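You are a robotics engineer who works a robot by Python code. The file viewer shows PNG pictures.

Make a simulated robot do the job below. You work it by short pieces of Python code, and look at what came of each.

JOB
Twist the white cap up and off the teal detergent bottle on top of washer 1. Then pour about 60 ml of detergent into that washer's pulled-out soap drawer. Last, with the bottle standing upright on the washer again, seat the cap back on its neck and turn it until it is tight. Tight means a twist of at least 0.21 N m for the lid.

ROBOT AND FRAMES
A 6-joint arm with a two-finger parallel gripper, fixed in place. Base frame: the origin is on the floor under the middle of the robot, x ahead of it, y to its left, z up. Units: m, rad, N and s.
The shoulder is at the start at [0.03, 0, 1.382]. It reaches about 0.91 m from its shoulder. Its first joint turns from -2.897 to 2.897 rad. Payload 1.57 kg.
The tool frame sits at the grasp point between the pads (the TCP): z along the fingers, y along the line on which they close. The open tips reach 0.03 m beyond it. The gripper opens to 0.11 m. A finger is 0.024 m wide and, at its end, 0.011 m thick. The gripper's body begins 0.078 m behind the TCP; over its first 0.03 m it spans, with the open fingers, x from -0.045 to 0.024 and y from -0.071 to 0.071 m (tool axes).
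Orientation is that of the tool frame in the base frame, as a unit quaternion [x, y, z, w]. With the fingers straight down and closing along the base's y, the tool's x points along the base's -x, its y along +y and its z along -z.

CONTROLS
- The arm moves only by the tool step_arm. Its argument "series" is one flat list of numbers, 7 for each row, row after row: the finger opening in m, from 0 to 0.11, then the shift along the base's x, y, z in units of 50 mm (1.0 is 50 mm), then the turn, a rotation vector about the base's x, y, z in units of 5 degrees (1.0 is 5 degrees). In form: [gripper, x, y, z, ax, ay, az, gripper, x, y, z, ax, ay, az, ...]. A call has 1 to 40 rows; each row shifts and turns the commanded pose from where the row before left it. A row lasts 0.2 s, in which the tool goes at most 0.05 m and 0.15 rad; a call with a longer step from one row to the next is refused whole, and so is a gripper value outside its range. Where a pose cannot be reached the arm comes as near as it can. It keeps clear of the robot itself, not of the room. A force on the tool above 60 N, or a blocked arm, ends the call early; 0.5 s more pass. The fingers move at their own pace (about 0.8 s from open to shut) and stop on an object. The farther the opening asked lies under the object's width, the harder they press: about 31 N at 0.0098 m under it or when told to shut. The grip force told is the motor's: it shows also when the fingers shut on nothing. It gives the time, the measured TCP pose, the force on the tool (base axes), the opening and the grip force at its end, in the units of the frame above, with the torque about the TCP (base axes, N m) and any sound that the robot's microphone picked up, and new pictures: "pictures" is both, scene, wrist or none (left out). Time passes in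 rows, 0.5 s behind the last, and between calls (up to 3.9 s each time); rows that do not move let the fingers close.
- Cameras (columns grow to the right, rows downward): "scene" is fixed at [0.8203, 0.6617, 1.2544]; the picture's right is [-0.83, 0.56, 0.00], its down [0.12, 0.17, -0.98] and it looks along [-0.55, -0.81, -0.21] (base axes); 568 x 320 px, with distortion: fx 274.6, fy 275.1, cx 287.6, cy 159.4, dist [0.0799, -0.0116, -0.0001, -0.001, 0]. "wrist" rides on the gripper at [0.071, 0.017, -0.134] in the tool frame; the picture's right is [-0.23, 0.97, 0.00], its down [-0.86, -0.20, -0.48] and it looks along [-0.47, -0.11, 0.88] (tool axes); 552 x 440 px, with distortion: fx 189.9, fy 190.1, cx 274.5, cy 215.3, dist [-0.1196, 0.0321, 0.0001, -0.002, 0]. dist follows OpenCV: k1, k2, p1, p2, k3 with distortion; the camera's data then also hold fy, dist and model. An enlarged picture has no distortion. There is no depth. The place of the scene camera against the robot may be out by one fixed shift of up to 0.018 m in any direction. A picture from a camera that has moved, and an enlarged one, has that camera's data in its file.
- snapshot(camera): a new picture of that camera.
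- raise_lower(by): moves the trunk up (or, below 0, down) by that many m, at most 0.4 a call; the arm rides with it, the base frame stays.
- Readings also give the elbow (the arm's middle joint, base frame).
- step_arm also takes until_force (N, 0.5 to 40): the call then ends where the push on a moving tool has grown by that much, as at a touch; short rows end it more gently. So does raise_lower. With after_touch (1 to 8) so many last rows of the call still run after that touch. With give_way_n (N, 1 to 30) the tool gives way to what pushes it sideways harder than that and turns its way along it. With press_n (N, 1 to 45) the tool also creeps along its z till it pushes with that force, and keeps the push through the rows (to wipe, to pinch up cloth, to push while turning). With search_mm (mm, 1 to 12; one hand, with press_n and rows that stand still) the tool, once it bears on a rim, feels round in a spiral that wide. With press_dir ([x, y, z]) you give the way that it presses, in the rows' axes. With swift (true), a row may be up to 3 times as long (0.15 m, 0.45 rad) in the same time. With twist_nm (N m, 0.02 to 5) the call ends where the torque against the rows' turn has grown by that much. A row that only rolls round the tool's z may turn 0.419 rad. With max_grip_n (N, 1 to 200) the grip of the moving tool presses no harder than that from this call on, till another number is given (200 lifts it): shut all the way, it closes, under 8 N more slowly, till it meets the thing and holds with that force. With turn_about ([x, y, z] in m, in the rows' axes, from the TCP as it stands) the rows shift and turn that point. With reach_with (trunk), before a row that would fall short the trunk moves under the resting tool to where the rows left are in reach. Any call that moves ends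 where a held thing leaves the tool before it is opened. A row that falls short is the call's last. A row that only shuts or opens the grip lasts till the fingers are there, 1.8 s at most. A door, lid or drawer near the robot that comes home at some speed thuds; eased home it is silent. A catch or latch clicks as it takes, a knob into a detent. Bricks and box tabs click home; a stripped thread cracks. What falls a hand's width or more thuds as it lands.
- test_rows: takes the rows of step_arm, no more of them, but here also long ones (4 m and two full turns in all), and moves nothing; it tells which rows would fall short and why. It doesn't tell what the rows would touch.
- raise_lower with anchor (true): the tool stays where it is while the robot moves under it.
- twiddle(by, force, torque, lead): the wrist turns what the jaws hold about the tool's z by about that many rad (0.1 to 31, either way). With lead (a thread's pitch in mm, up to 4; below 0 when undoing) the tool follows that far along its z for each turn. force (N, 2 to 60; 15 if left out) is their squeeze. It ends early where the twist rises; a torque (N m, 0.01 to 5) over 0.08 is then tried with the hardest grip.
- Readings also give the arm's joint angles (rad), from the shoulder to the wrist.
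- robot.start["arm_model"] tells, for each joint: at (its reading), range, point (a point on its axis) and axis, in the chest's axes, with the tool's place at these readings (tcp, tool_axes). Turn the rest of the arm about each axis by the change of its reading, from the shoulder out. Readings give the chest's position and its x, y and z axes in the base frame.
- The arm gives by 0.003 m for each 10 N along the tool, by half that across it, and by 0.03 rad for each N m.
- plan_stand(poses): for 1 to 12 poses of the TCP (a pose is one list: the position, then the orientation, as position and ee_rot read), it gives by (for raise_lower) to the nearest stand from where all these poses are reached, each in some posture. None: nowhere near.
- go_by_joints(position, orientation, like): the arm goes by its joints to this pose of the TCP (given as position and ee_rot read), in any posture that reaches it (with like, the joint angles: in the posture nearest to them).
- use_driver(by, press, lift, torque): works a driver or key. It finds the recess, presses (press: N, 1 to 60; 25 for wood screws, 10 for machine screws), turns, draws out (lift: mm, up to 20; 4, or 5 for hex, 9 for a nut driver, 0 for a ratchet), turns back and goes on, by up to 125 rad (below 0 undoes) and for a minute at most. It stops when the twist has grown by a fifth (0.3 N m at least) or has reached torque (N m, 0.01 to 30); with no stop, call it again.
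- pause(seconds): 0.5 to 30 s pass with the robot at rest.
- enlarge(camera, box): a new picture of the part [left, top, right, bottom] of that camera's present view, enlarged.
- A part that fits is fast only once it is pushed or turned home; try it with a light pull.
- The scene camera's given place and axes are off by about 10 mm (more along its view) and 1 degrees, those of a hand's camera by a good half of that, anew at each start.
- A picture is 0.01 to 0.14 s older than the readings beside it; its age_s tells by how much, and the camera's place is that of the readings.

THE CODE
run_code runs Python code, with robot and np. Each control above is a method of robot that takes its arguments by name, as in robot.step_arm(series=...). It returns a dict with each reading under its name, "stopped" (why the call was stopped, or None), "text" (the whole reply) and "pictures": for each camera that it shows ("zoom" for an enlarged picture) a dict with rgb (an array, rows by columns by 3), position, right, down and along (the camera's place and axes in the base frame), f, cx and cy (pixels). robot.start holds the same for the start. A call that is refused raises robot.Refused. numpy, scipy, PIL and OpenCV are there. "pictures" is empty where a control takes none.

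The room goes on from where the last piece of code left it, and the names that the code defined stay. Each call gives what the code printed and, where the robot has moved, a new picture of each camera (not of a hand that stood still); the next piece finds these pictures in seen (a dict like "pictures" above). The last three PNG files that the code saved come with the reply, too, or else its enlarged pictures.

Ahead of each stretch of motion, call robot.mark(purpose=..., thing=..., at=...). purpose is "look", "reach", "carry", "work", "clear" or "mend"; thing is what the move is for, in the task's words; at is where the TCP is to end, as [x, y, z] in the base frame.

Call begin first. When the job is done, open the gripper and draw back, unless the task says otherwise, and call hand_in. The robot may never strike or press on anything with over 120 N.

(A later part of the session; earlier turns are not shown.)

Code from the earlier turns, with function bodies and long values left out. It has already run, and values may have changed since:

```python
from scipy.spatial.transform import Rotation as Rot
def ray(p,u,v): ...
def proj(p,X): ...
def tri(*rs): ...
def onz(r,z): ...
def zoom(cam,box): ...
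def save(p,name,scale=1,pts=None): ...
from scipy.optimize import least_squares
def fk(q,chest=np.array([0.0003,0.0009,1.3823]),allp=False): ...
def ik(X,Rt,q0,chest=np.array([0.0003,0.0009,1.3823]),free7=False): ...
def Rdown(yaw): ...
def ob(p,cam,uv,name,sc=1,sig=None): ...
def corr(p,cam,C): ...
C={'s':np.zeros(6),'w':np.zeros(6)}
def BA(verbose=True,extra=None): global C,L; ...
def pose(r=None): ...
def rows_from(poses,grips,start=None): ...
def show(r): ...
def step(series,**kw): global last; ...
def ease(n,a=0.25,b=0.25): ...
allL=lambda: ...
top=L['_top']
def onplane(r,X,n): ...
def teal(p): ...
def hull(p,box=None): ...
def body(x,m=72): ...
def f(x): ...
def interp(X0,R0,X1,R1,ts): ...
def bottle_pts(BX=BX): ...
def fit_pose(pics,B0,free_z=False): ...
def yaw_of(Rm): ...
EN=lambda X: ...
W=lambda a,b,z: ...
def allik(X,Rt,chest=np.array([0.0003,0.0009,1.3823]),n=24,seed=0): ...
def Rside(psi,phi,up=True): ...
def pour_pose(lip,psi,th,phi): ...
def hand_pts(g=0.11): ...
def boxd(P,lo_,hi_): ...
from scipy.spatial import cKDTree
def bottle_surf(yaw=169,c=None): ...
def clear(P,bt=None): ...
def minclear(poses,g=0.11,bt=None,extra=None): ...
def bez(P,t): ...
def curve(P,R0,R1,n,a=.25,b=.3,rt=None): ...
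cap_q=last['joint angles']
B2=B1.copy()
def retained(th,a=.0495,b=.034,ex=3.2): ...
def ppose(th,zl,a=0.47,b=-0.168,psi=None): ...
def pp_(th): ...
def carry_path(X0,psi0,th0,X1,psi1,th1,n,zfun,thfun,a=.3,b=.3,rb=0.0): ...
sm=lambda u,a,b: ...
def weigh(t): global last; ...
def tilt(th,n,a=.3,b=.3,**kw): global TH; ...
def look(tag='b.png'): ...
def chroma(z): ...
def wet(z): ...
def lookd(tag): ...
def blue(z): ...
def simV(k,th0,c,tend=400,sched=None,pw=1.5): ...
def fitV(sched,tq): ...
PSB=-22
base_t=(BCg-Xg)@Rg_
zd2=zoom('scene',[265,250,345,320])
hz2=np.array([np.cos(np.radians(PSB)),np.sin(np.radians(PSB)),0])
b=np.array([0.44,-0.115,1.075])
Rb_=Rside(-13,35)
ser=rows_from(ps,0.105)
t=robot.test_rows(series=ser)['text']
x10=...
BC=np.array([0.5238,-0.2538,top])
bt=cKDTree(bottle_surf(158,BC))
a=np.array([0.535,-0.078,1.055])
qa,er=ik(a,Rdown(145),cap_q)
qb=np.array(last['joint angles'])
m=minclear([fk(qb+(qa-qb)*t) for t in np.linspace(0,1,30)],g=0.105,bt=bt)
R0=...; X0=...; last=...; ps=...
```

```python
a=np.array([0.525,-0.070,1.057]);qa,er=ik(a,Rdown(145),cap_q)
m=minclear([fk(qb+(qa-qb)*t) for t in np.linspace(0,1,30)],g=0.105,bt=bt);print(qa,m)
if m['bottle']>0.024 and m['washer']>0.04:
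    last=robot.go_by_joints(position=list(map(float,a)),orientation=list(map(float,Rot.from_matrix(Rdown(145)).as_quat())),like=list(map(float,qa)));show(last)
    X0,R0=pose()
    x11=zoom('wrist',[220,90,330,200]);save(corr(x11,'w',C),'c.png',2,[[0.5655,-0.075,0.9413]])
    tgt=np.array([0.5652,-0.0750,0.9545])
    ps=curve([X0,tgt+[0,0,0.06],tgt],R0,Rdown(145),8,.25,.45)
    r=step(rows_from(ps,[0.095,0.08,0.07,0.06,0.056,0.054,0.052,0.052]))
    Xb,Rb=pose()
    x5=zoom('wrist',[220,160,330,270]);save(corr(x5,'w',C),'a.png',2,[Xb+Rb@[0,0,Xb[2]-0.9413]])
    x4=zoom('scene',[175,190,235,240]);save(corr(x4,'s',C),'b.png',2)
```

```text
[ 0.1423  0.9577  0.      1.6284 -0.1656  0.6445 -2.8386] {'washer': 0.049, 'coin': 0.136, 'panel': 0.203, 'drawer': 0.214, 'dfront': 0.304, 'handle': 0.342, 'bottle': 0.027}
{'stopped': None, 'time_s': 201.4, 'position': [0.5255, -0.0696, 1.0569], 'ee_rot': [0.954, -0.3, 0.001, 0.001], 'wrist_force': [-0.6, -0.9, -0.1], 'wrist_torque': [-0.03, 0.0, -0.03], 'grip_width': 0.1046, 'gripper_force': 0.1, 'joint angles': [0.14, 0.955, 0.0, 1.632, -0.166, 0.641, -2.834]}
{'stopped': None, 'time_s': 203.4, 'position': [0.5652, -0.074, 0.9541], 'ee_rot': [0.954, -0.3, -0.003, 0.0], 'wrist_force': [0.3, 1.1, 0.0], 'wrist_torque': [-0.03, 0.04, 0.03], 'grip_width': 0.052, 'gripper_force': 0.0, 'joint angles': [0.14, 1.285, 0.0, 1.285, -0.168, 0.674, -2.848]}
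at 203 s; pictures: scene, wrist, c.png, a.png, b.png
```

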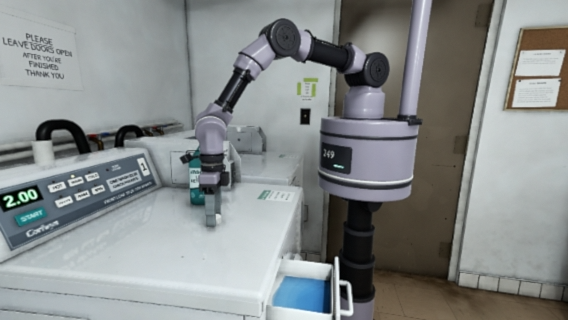

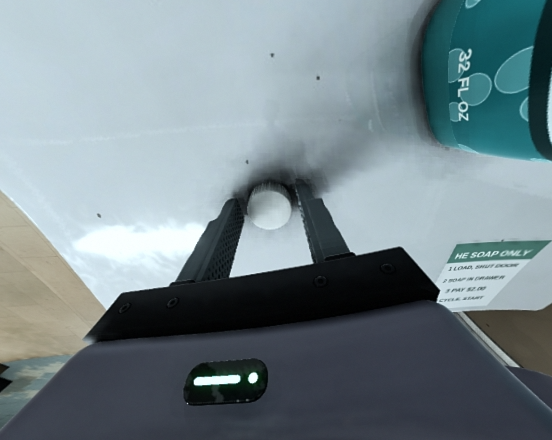

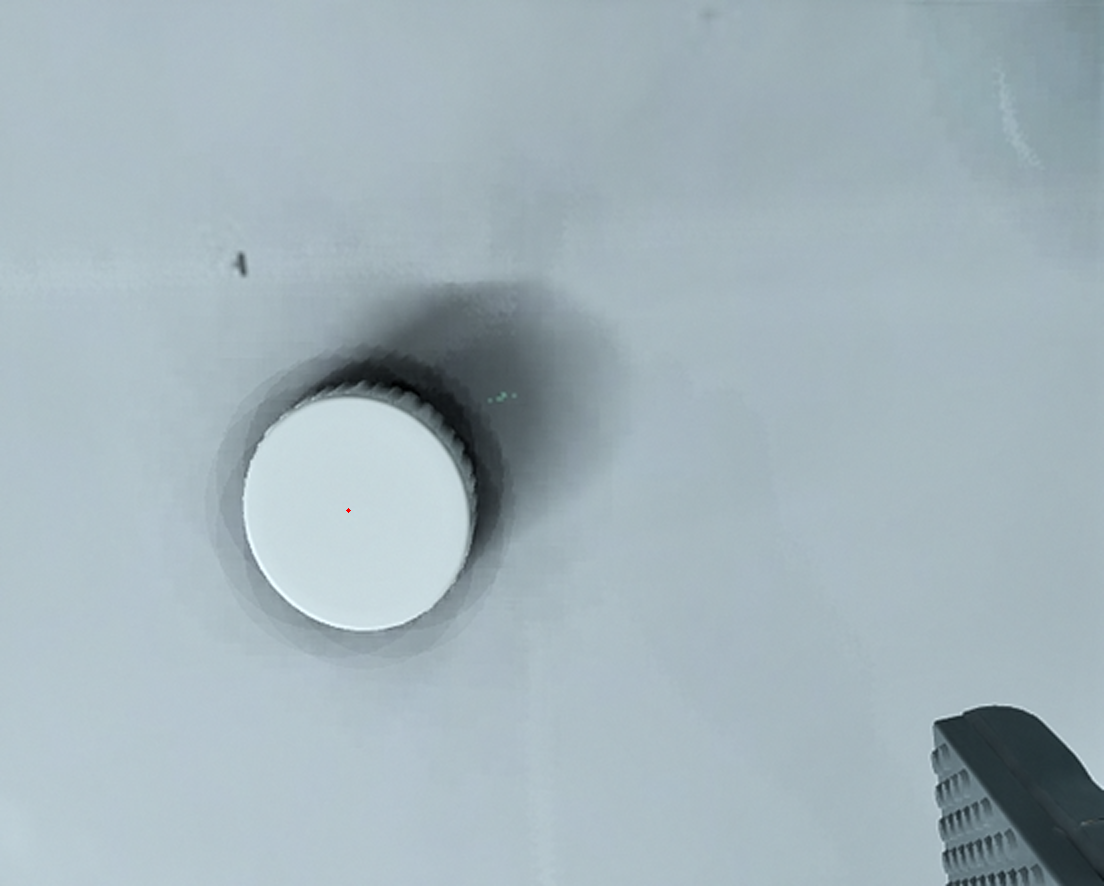

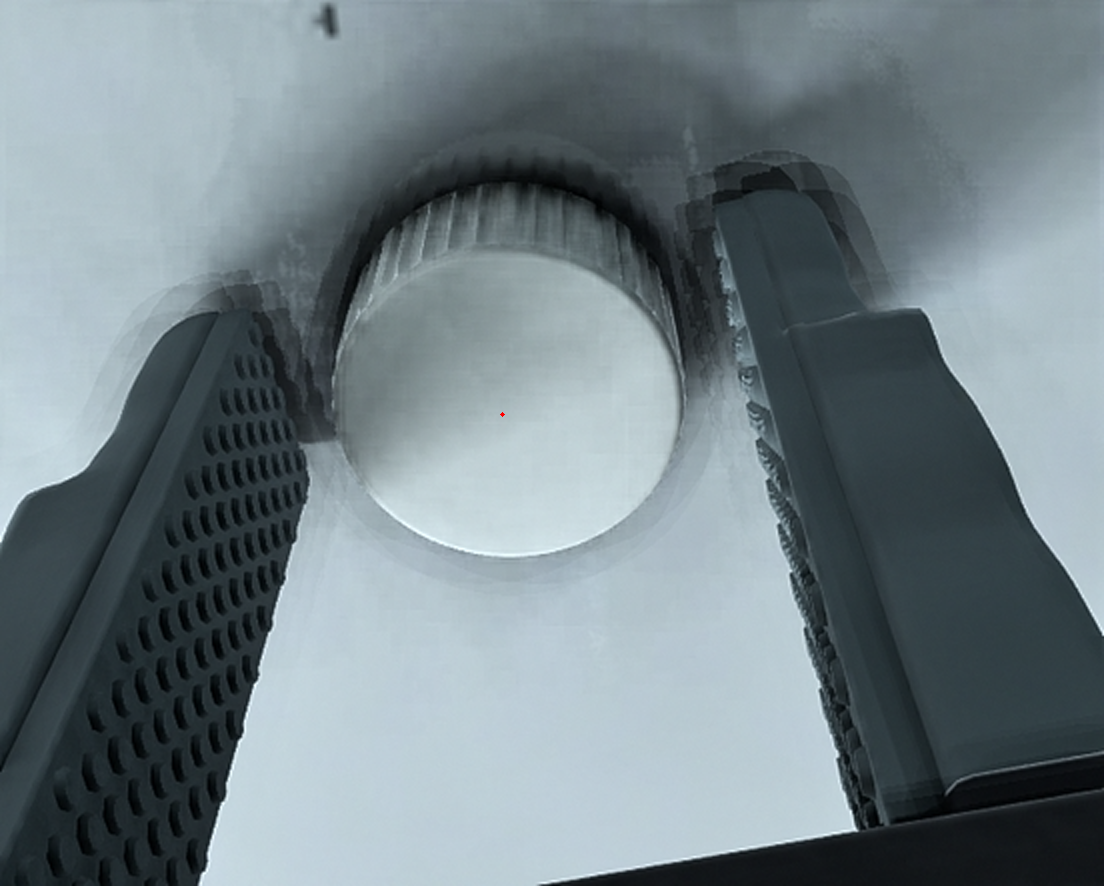

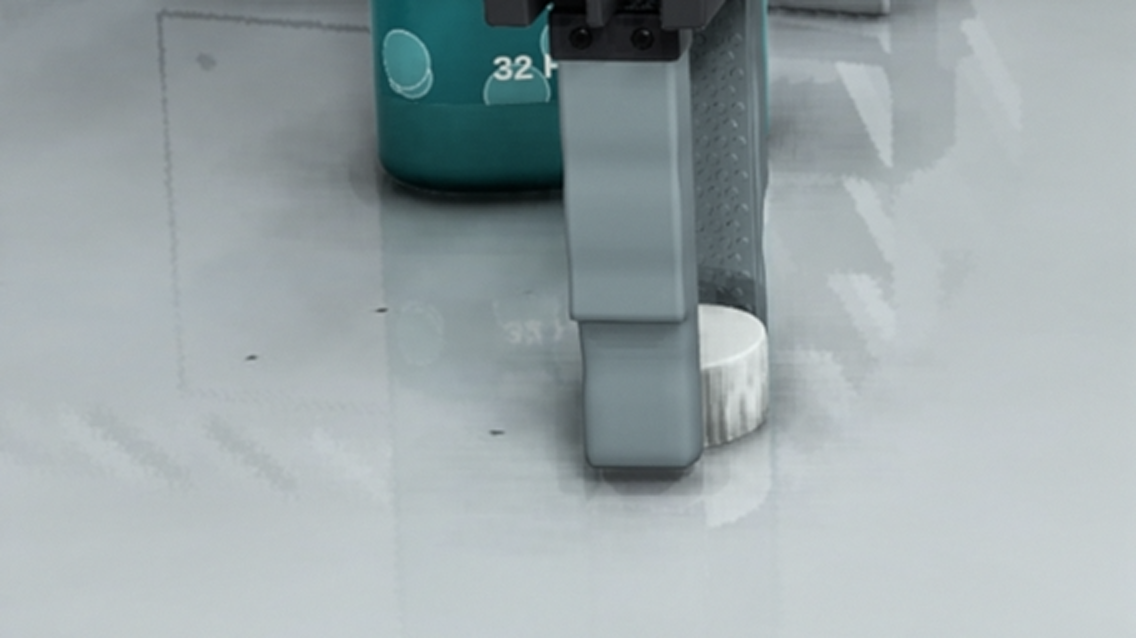

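```python
p=corr(x5,'w',C);d=onz(ray(p,509/2,406/2),0.9413)-(Xb+Rb@[0,0,Xb[2]-0.9413]);print(d)
r=step([0.045,d[0]/.05,d[1]/.05,0,0,0,0]+[0]*7*3)
x5=zoom('wrist',[220,160,330,270]);save(x5,'c.png',2);capref=x5
X0,R0=pose()
robot.mark(purpose='carry',thing='white cap',at=[0.524,-0.254,1.166])
end=np.array([0.5240,-0.2537,1.188])
ps=curve([X0,X0+[0,0,0.2],end+[0.03,0.13,0.03],end+[0,0.02,0.04],end],R0,Rdown(120),17,.25,.4)
capP=np.array([[.019*np.cos(t),.019*np.sin(t),.033] for t in np.linspace(0,6.28,12)])
m=minclear(ps,g=0.037,bt=bt,extra=capP);print(m,[round(float(bt.query(capP@Rt.T+X)[0].min()),3) for X,Rt in ps])
ser=rows_from(ps,0);t=robot.test_rows(series=ser)['text'];print(t)
if t.startswith('every row') and r['grip_width']>0.03:
    r=step(ser)
    x4=zoom('scene',[186,118,222,156]);save(corr(x4,'s',C),'b.png',2)
    x5=zoom('wrist',[220,140,330,250]);save(corr(x5,'w',C),'a.png',2)
```

```text
[ 0.     -0.0012 -0.    ]
{'stopped': None, 'time_s': 204.4, 'position': [0.5652, -0.0772, 0.9558], 'ee_rot': [0.954, -0.3, -0.001, -0.001], 'wrist_force': [-0.1, 0.6, -0.8], 'wrist_torque': [-0.03, -0.01, 0.0], 'grip_width': 0.0363, 'gripper_force': 30.8, 'joint angles': [0.143, 1.281, 0.0, 1.292, -0.168, 0.661, -2.847]}
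   ['mean force: [-0.13, -0.19, 0.29]']
{'washer': 0.008, 'coin': 0.114, 'panel': 0.158, 'drawer': 0.205, 'dfront': 0.342, 'handle': 0.354, 'bottle': 0.008} [0.126, 0.126, 0.125, 0.124, 0.12, 0.115, 0.108, 0.102, 0.098, 0.084, 0.062, 0.043, 0.03, 0.025, 0.019, 0.012, 0.008]
every row is in reach
{'stopped': None, 'time_s': 208.3, 'position': [0.525, -0.2525, 1.1866], 'ee_rot': [0.866, -0.5, 0.0, -0.001], 'wrist_force': [-0.9, 0.6, 0.5], 'wrist_torque': [-0.05, -0.01, 0.02], 'grip_width': 0.0363, 'gripper_force': 30.9, 'joint angles': [0.473, 0.829, 0.0, 1.374, -0.295, 1.101, -2.868]}
at 208 s; pictures: scene, wrist, c.png, b.png, a.png
```

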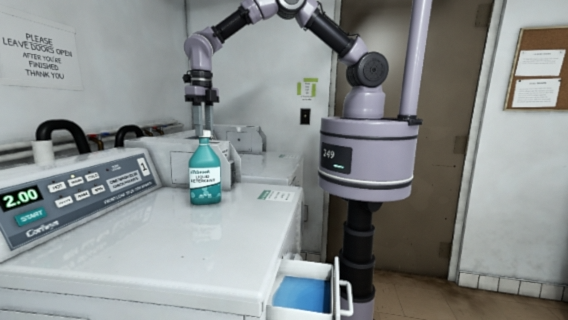

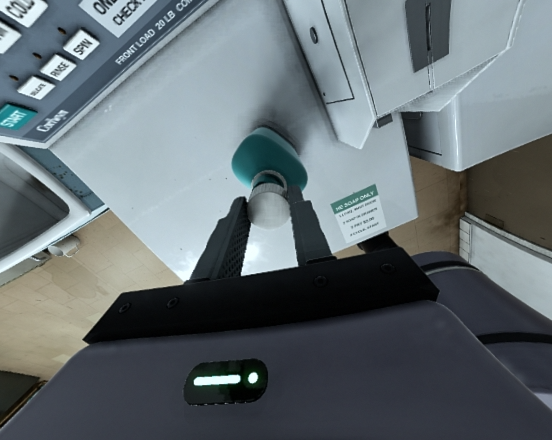

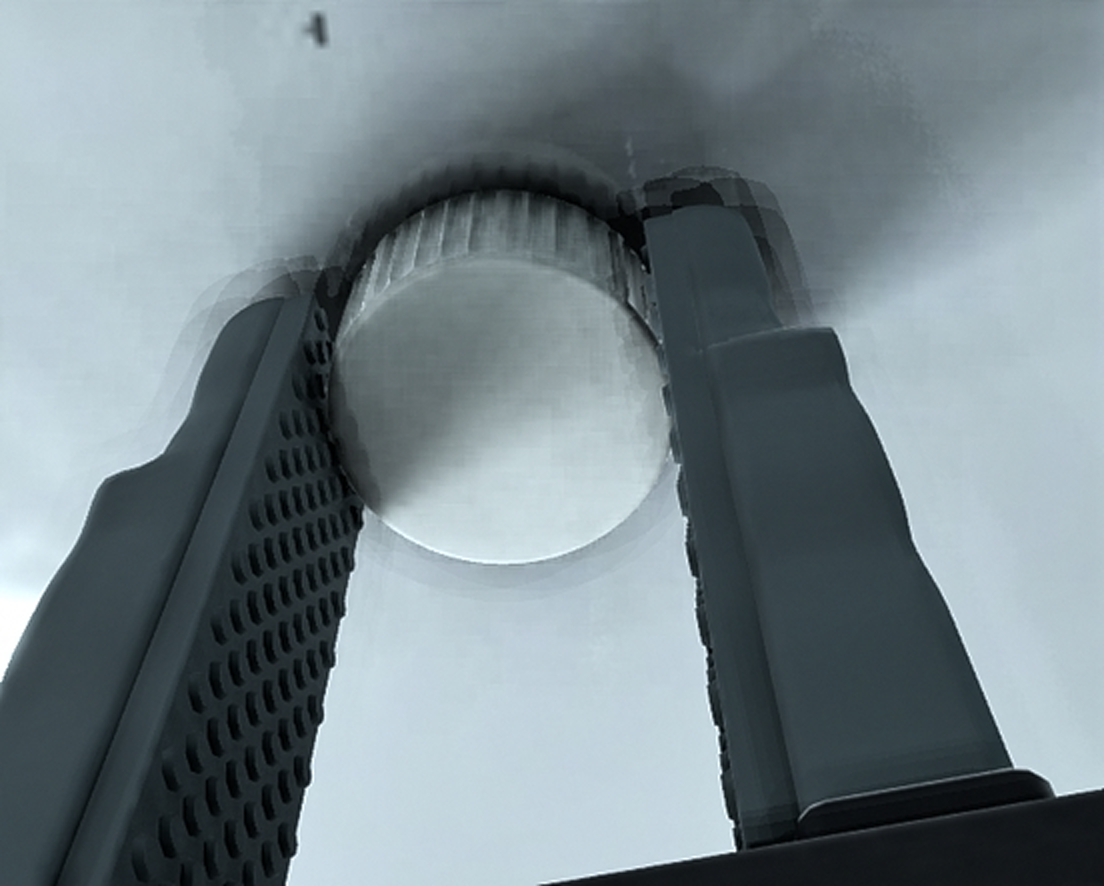

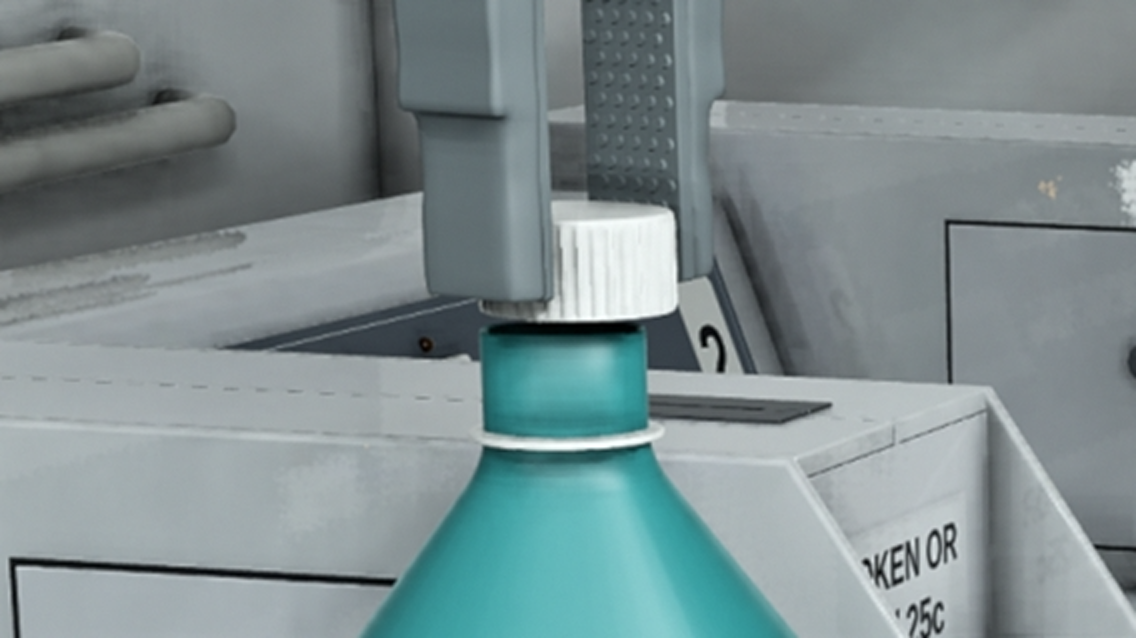

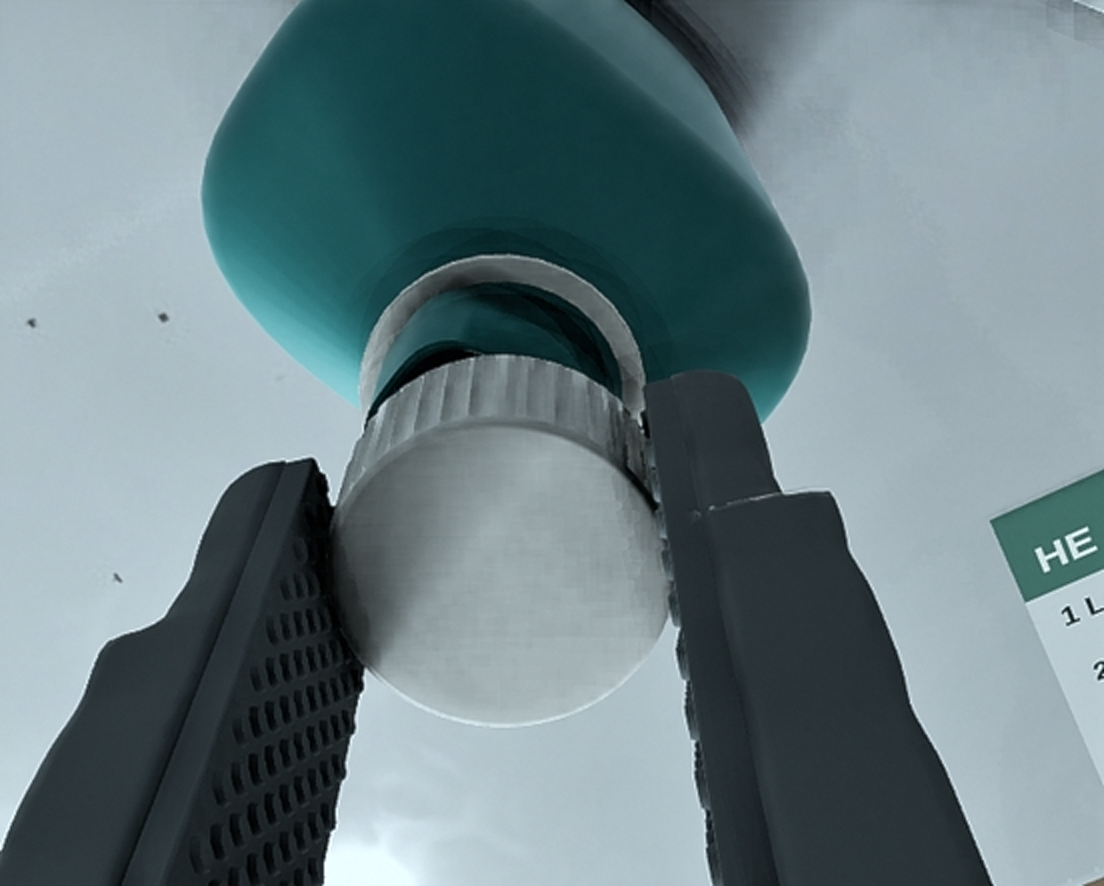

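```python
def circ(p,uv,z,r=None):
    P=np.array([onz(ray(p,(u-.5)/2,(v-.5)/2),z)[:2] for u,v in uv])
    f=lambda x:np.linalg.norm(P-x[:2],axis=1)-(x[2] if r is None else r)
    rr=least_squares(f,np.r_[P.mean(0),0.018]);return rr.x,np.abs(rr.fun).max()
pw=corr(x5,'w',C);psn=corr(x4,'s',C)
ring=circ(pw,[(360,395),(372,337),(400,295),(440,266),(497,254),(560,268),(610,306),(637,352),(646,388)],1.127);print('ring',ring)
Xc=np.r_[ring[0][:2],1.127];nn=Xc-psn['position'];nn[2]=0;nn/=np.linalg.norm(nn)
sp={k:onplane(ray(psn,(u-.5)/2,(v-.5)/2),Xc,nn) for k,(u,v) in dict(ring=(570,433),necktop=(563.5,329),capbot=(579,310),captop=(576,211)).items()}
print(sp)
ztop=sp['captop'][2]-sp['ring'][2]+1.1263
capc=circ(pw,[(498,421),(503,726),(331,572),(672,572),(385,461),(620,467),(383,682),(622,683)],ztop);print('cap',capc,ztop)
print('wrist offset',ring[0][:2]-capc[0][:2],'scene offset',(sp['necktop']-sp['capbot'])[:2],(sp['ring']-sp['capbot'])[:2],'nn',nn)
Xb,Rb=pose();print('tool axis at cap',Xb+Rb@[0,0,Xb[2]-ztop])
```

```text
ring (array([ 0.5259, -0.2532,  0.0188]), np.float64(0.0002397825144588167))
{'ring': array([ 0.5247, -0.2528,  1.1266]), 'necktop': array([ 0.5251, -0.2529,  1.1476]), 'capbot': array([ 0.5222, -0.2519,  1.1514]), 'captop': array([ 0.5221, -0.2519,  1.1712])}
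cap (array([ 0.5236, -0.2488,  0.0185]), np.float64(0.0001276159371218638)) 1.1709129862432015
wrist offset [ 0.0023 -0.0044] scene offset [ 0.0029 -0.001 ] [ 0.0025 -0.0008] nn [-0.3207 -0.9472  0.    ]
tool axis at cap [ 0.525  -0.2525  1.1709]
at 208 s; pictures: none, as the robot has not moved
```

```python
ser=[0,0.0023/.05*.6,-0.003/.05*.6,0,0,0,0, 0,0.0023/.05*.4,-0.003/.05*.4,-0.02,0,0,0]+[0,0,0,-0.06,0,0,0]*4+[0,0,0,-0.035,0,0,0]*7
r=step(ser,until_force=4)
x4=zoom('scene',[186,118,222,156]);save(corr(x4,'s',C),'b.png',2)
x5=zoom('wrist',[220,160,330,270]);save(corr(x5,'w',C),'a.png',2)
```

```text
{'stopped': "stopped in row 10: the force on the tool changed by as much as was asked; the commanded pose now lies on the row's line, as far along as the tool got", 'time_s': 210.8, 'position': [0.5268, -0.2563, 1.1675], 'ee_rot': [0.866, -0.5, -0.001, 0.0], 'wrist_force': [0.1, -0.6, -0.1], 'wrist_torque': [0.02, 0.05, -0.02], 'grip_width': 0.0363, 'gripper_force': 30.8, 'joint angles': [0.478, 0.867, 0.0, 1.358, -0.286, 1.073, -2.864]}
   ["stopped in row 10: the force on the tool changed by as much as was asked; the commanded pose now lies on the row's line, as far along as the tool got"]
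at 211 s; pictures: scene, wrist, b.png, a.png
```

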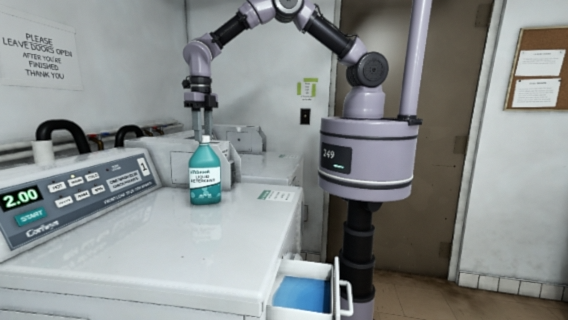

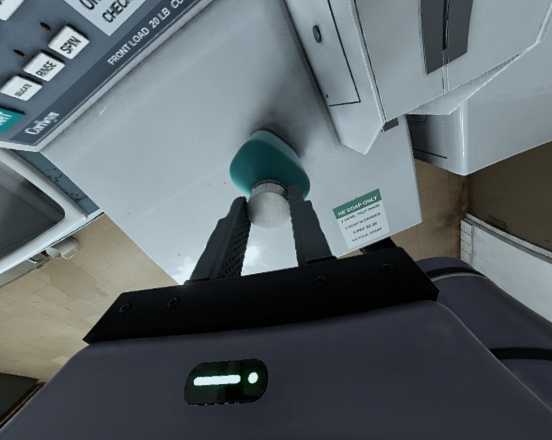

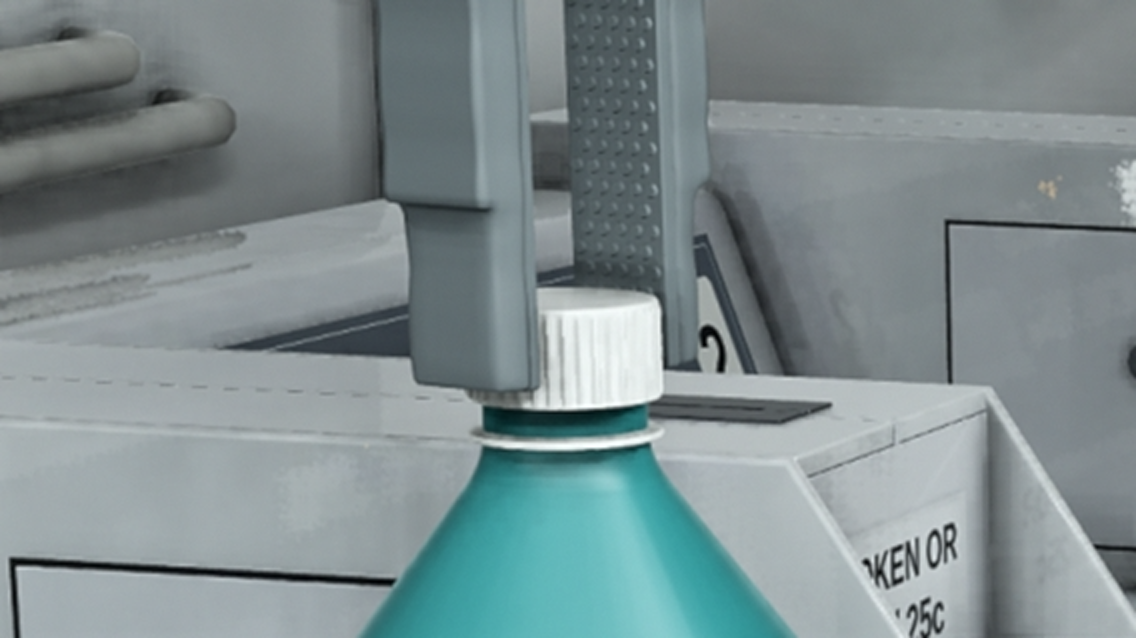

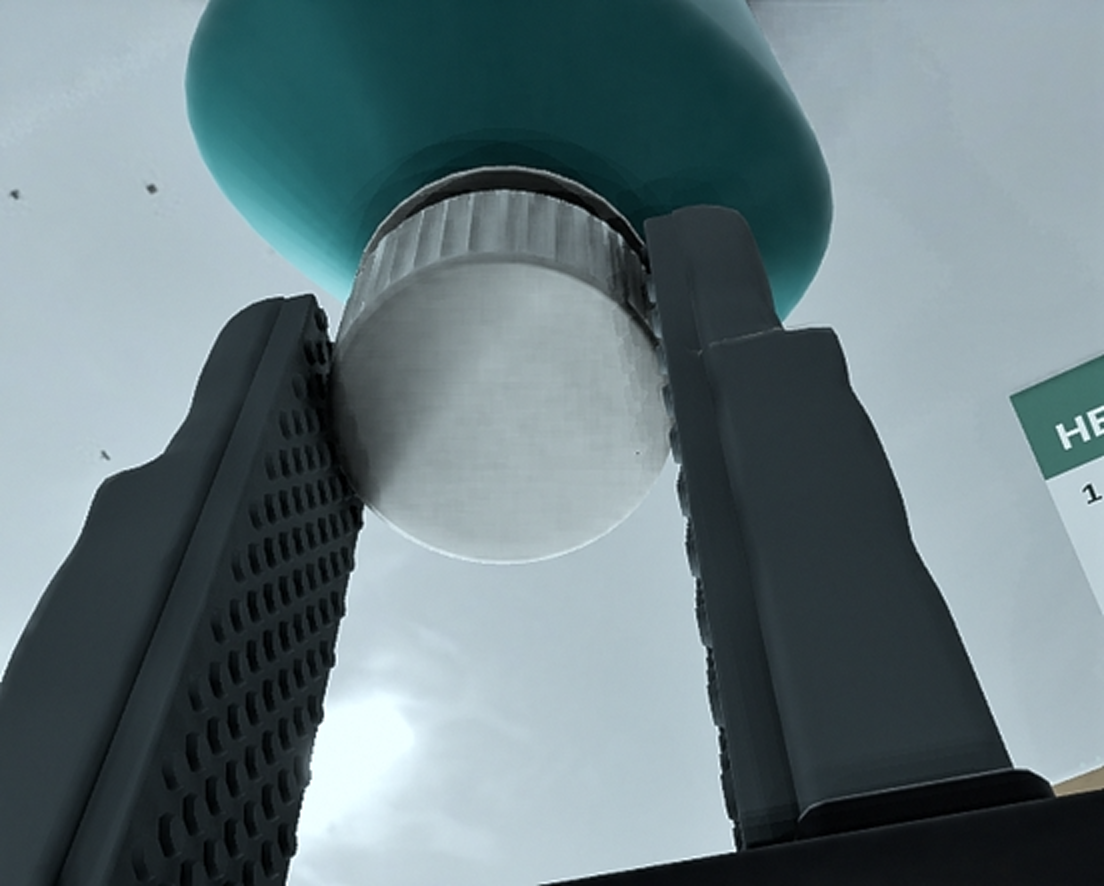

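```python
robot.mark(purpose='work',thing='white cap',at=[0.526,-0.255,1.164])
ser=[0,0,0,0,0,0,0]*2
for a in [0.6,1.4,2,3,4,4,4,4,4,4,4,3,2]: ser+=[0,0,0,0,0,0,-a]
print(sum(ser[6::7])*5)
r=step(ser,press_n=8,twist_nm=0.16)
B3=B2.copy();B3[3]=np.radians(158);B3[6:8]=[0.5245,-0.254]
x4=zoom('scene',[186,118,222,156]);save(corr(x4,'s',C),'b.png',2)
x5=zoom('wrist',[200,110,340,250]);print('tool yaw',yaw_of(pose()[1]));save(corr(x5,'w',C),'a.png',2,body(B3,36))
x10=zoom('scene',[180,128,228,210]);save(corr(x10,'s',C),'c.png',2)
```

```text
-200.0
{'stopped': None, 'time_s': 214.3, 'position': [0.5256, -0.2548, 1.1661], 'ee_rot': [0.644, 0.765, 0.002, 0.0], 'wrist_force': [-0.9, 3.3, 8.6], 'wrist_torque': [0.18, -0.03, 0.0], 'grip_width': 0.0363, 'gripper_force': 30.9, 'joint angles': [0.476, 0.869, 0.0, 1.365, -0.284, 1.063, 0.635]}
tool yaw -80.18313576649398
at 214 s; pictures: scene, wrist, b.png, a.png, c.png
```

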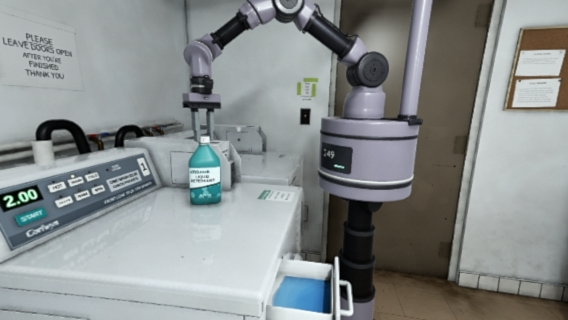

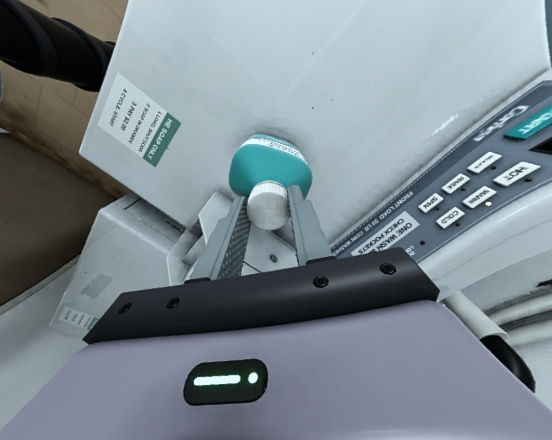

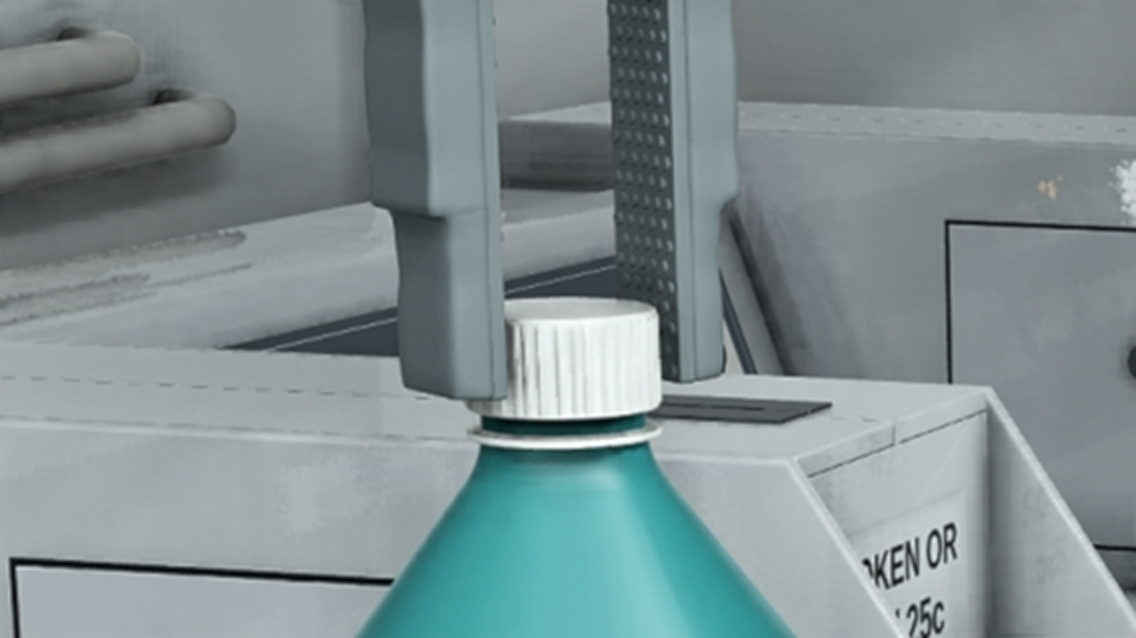

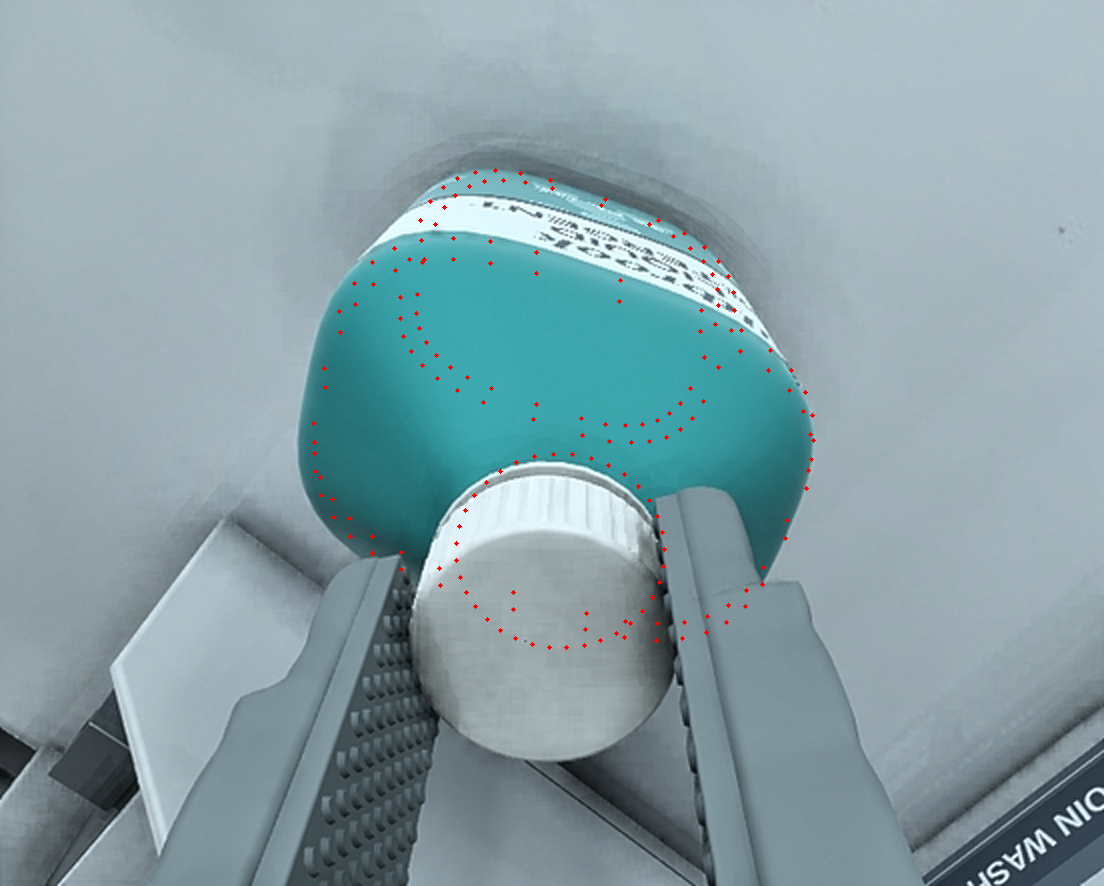

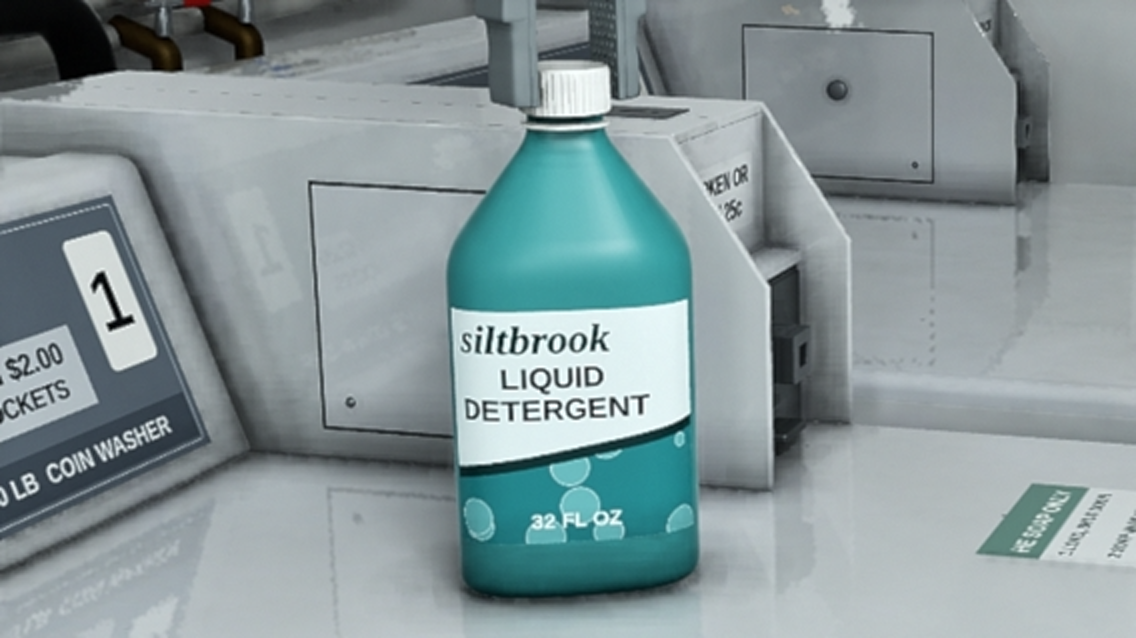

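```python
ser=[0,-0.003,0.008,0,0,0,0]+[0,0,0,0,0,0,0]*2
for a in [0.6,1.2,1.6,1.6,1.6,1.6,1.4,1.2,1.0]+[0.8]*17: ser+=[0,0,0,0,0,0,-a]
print(sum(ser[6::7])*5)
r=step(ser,press_n=34,twist_nm=0.32)
x4=zoom('scene',[186,118,222,156]);save(corr(x4,'s',C),'b.png',2)
x5=zoom('wrist',[200,110,340,250]);print('tool yaw',yaw_of(pose()[1]));save(corr(x5,'w',C),'a.png',2,body(B3,36))
x10=zoom('scene',[180,128,228,210]);save(corr(x10,'s',C),'c.png',2)
```

```text
-127.00000000000001
{'stopped': 'stopped in row 14: the torque grew by the amount asked; the commanded pose is now the measured one', 'time_s': 218.2, 'position': [0.5283, -0.2563, 1.1669], 'ee_rot': [0.948, 0.318, 0.002, 0.004], 'wrist_force': [1.1, -1.8, 2.4], 'wrist_torque': [-0.06, 0.07, -0.01], 'grip_width': 0.0363, 'gripper_force': 31.0, 'joint angles': [0.473, 0.873, 0.0, 1.36, -0.288, 1.056, 1.742]}
   ['stopped in row 14: the torque grew by the amount asked; the commanded pose is now the measured one']
tool yaw -142.91234459906983
at 218 s; pictures: scene, wrist, b.png, a.png, c.png
```

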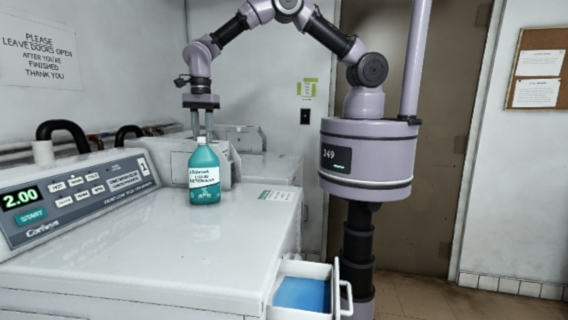

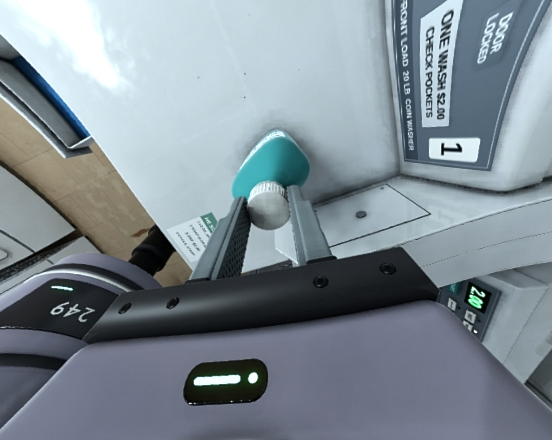

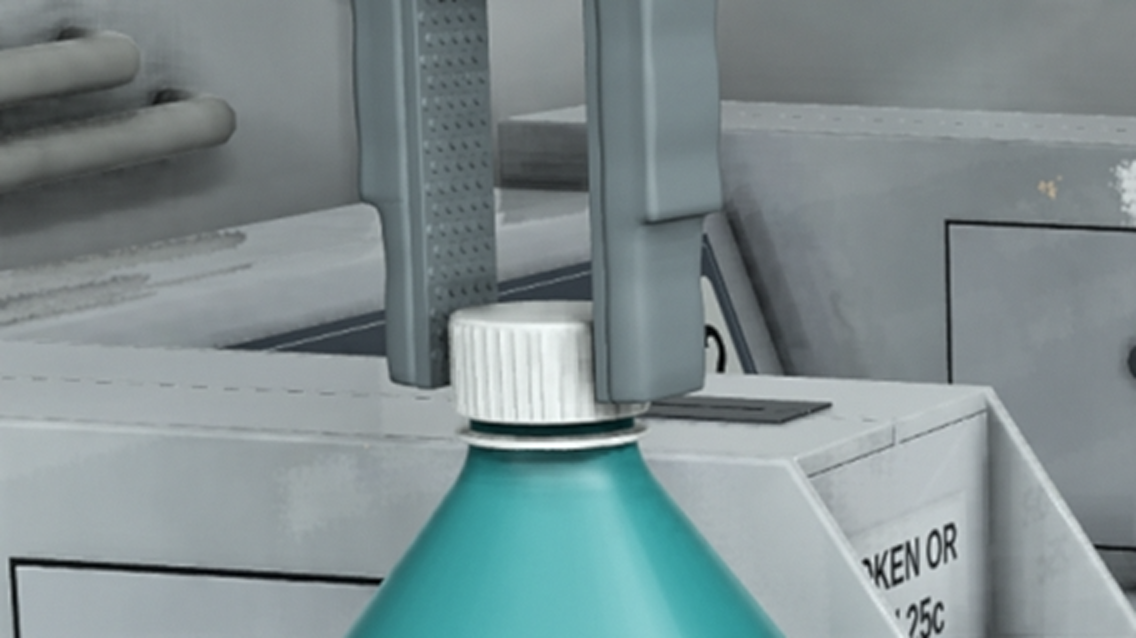

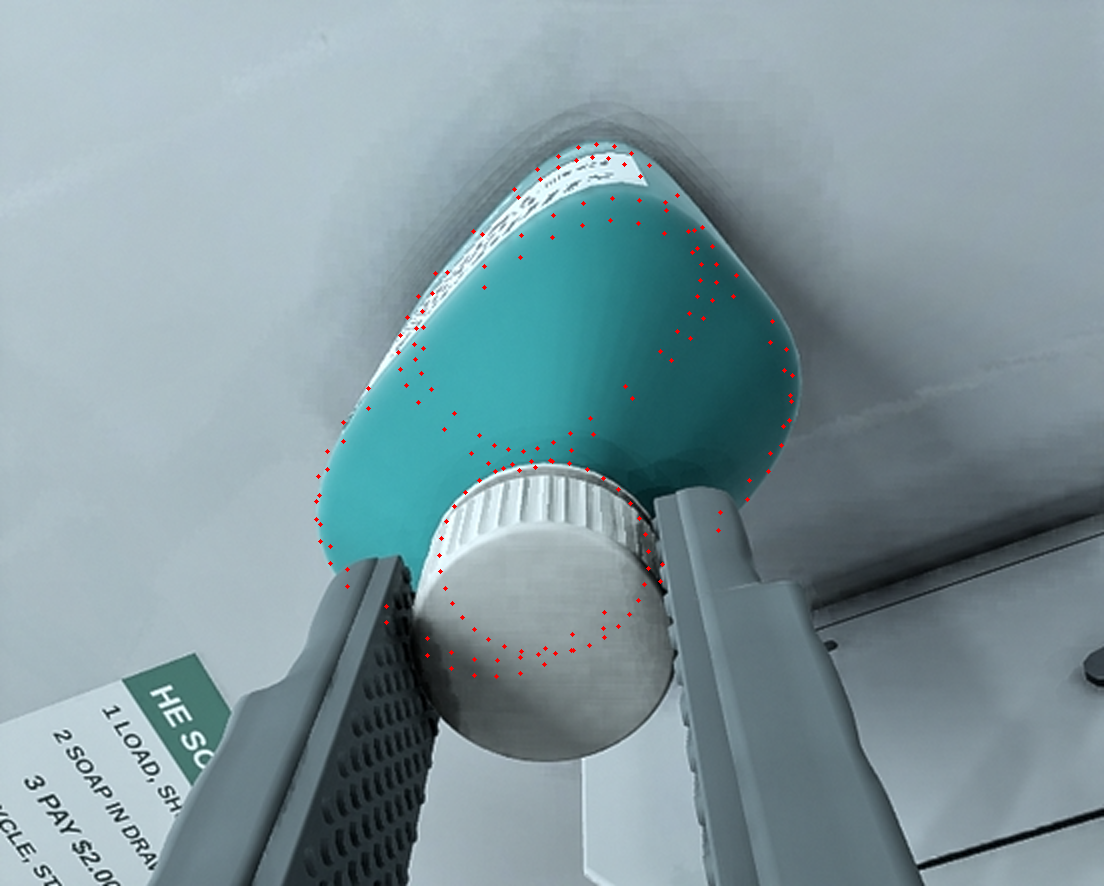

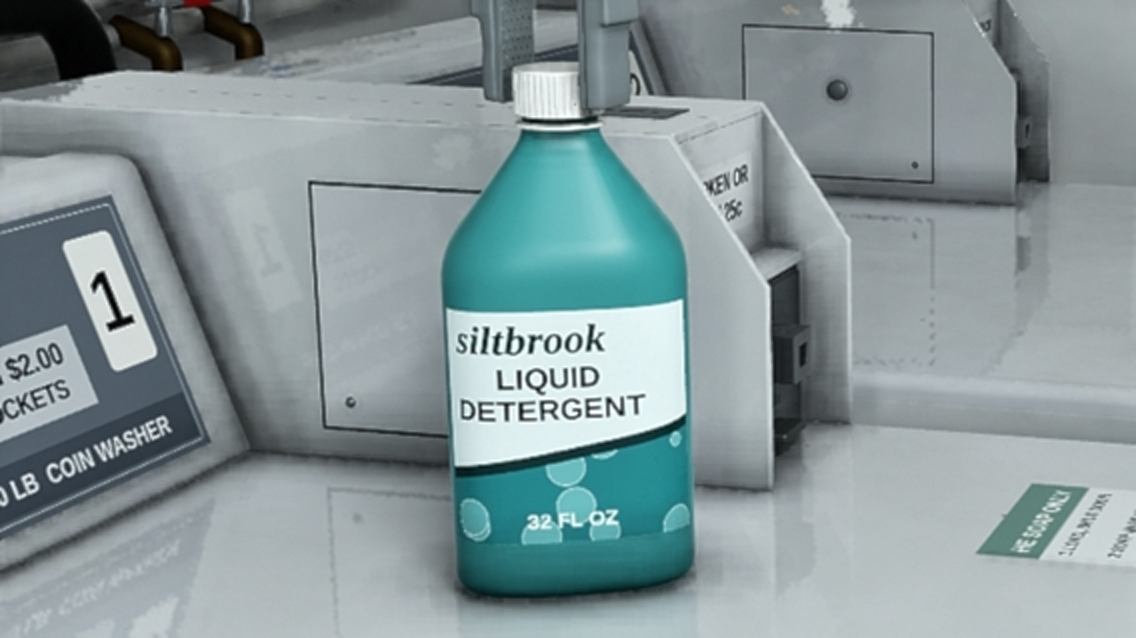

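```python
ser=[0,0.004,-0.006,0,0,0,0]+[0,0,0,0,0,0,0]*3
for a in [0.12,0.16,0.16,0.12]: ser+=[0,0,0,0,0,0,-a]
ser+=[0,0,0,0,0,0,0]*2
r=step(ser,press_n=34,twist_nm=0.5)
x5=zoom('wrist',[200,110,340,250]);print('tool yaw',yaw_of(pose()[1]));save(corr(x5,'w',C),'a.png',2,body(B3,36))
x10=zoom('scene',[180,128,228,210]);save(corr(x10,'s',C),'c.png',2)
```

```text
{'stopped': None, 'time_s': 221.1, 'position': [0.5283, -0.2563, 1.1668], 'ee_rot': [0.953, 0.302, 0.003, 0.006], 'wrist_force': [-1.8, 1.5, 33.4], 'wrist_torque': [0.1, 0.19, 0.3], 'grip_width': 0.0363, 'gripper_force': 31.1, 'joint angles': [0.471, 0.878, 0.0, 1.354, -0.29, 1.052, 1.777]}
   ['mean force: [-0.82, 0.84, 34.3]']
tool yaw -144.83301011934265
at 221 s; pictures: scene, wrist, a.png, c.png
```

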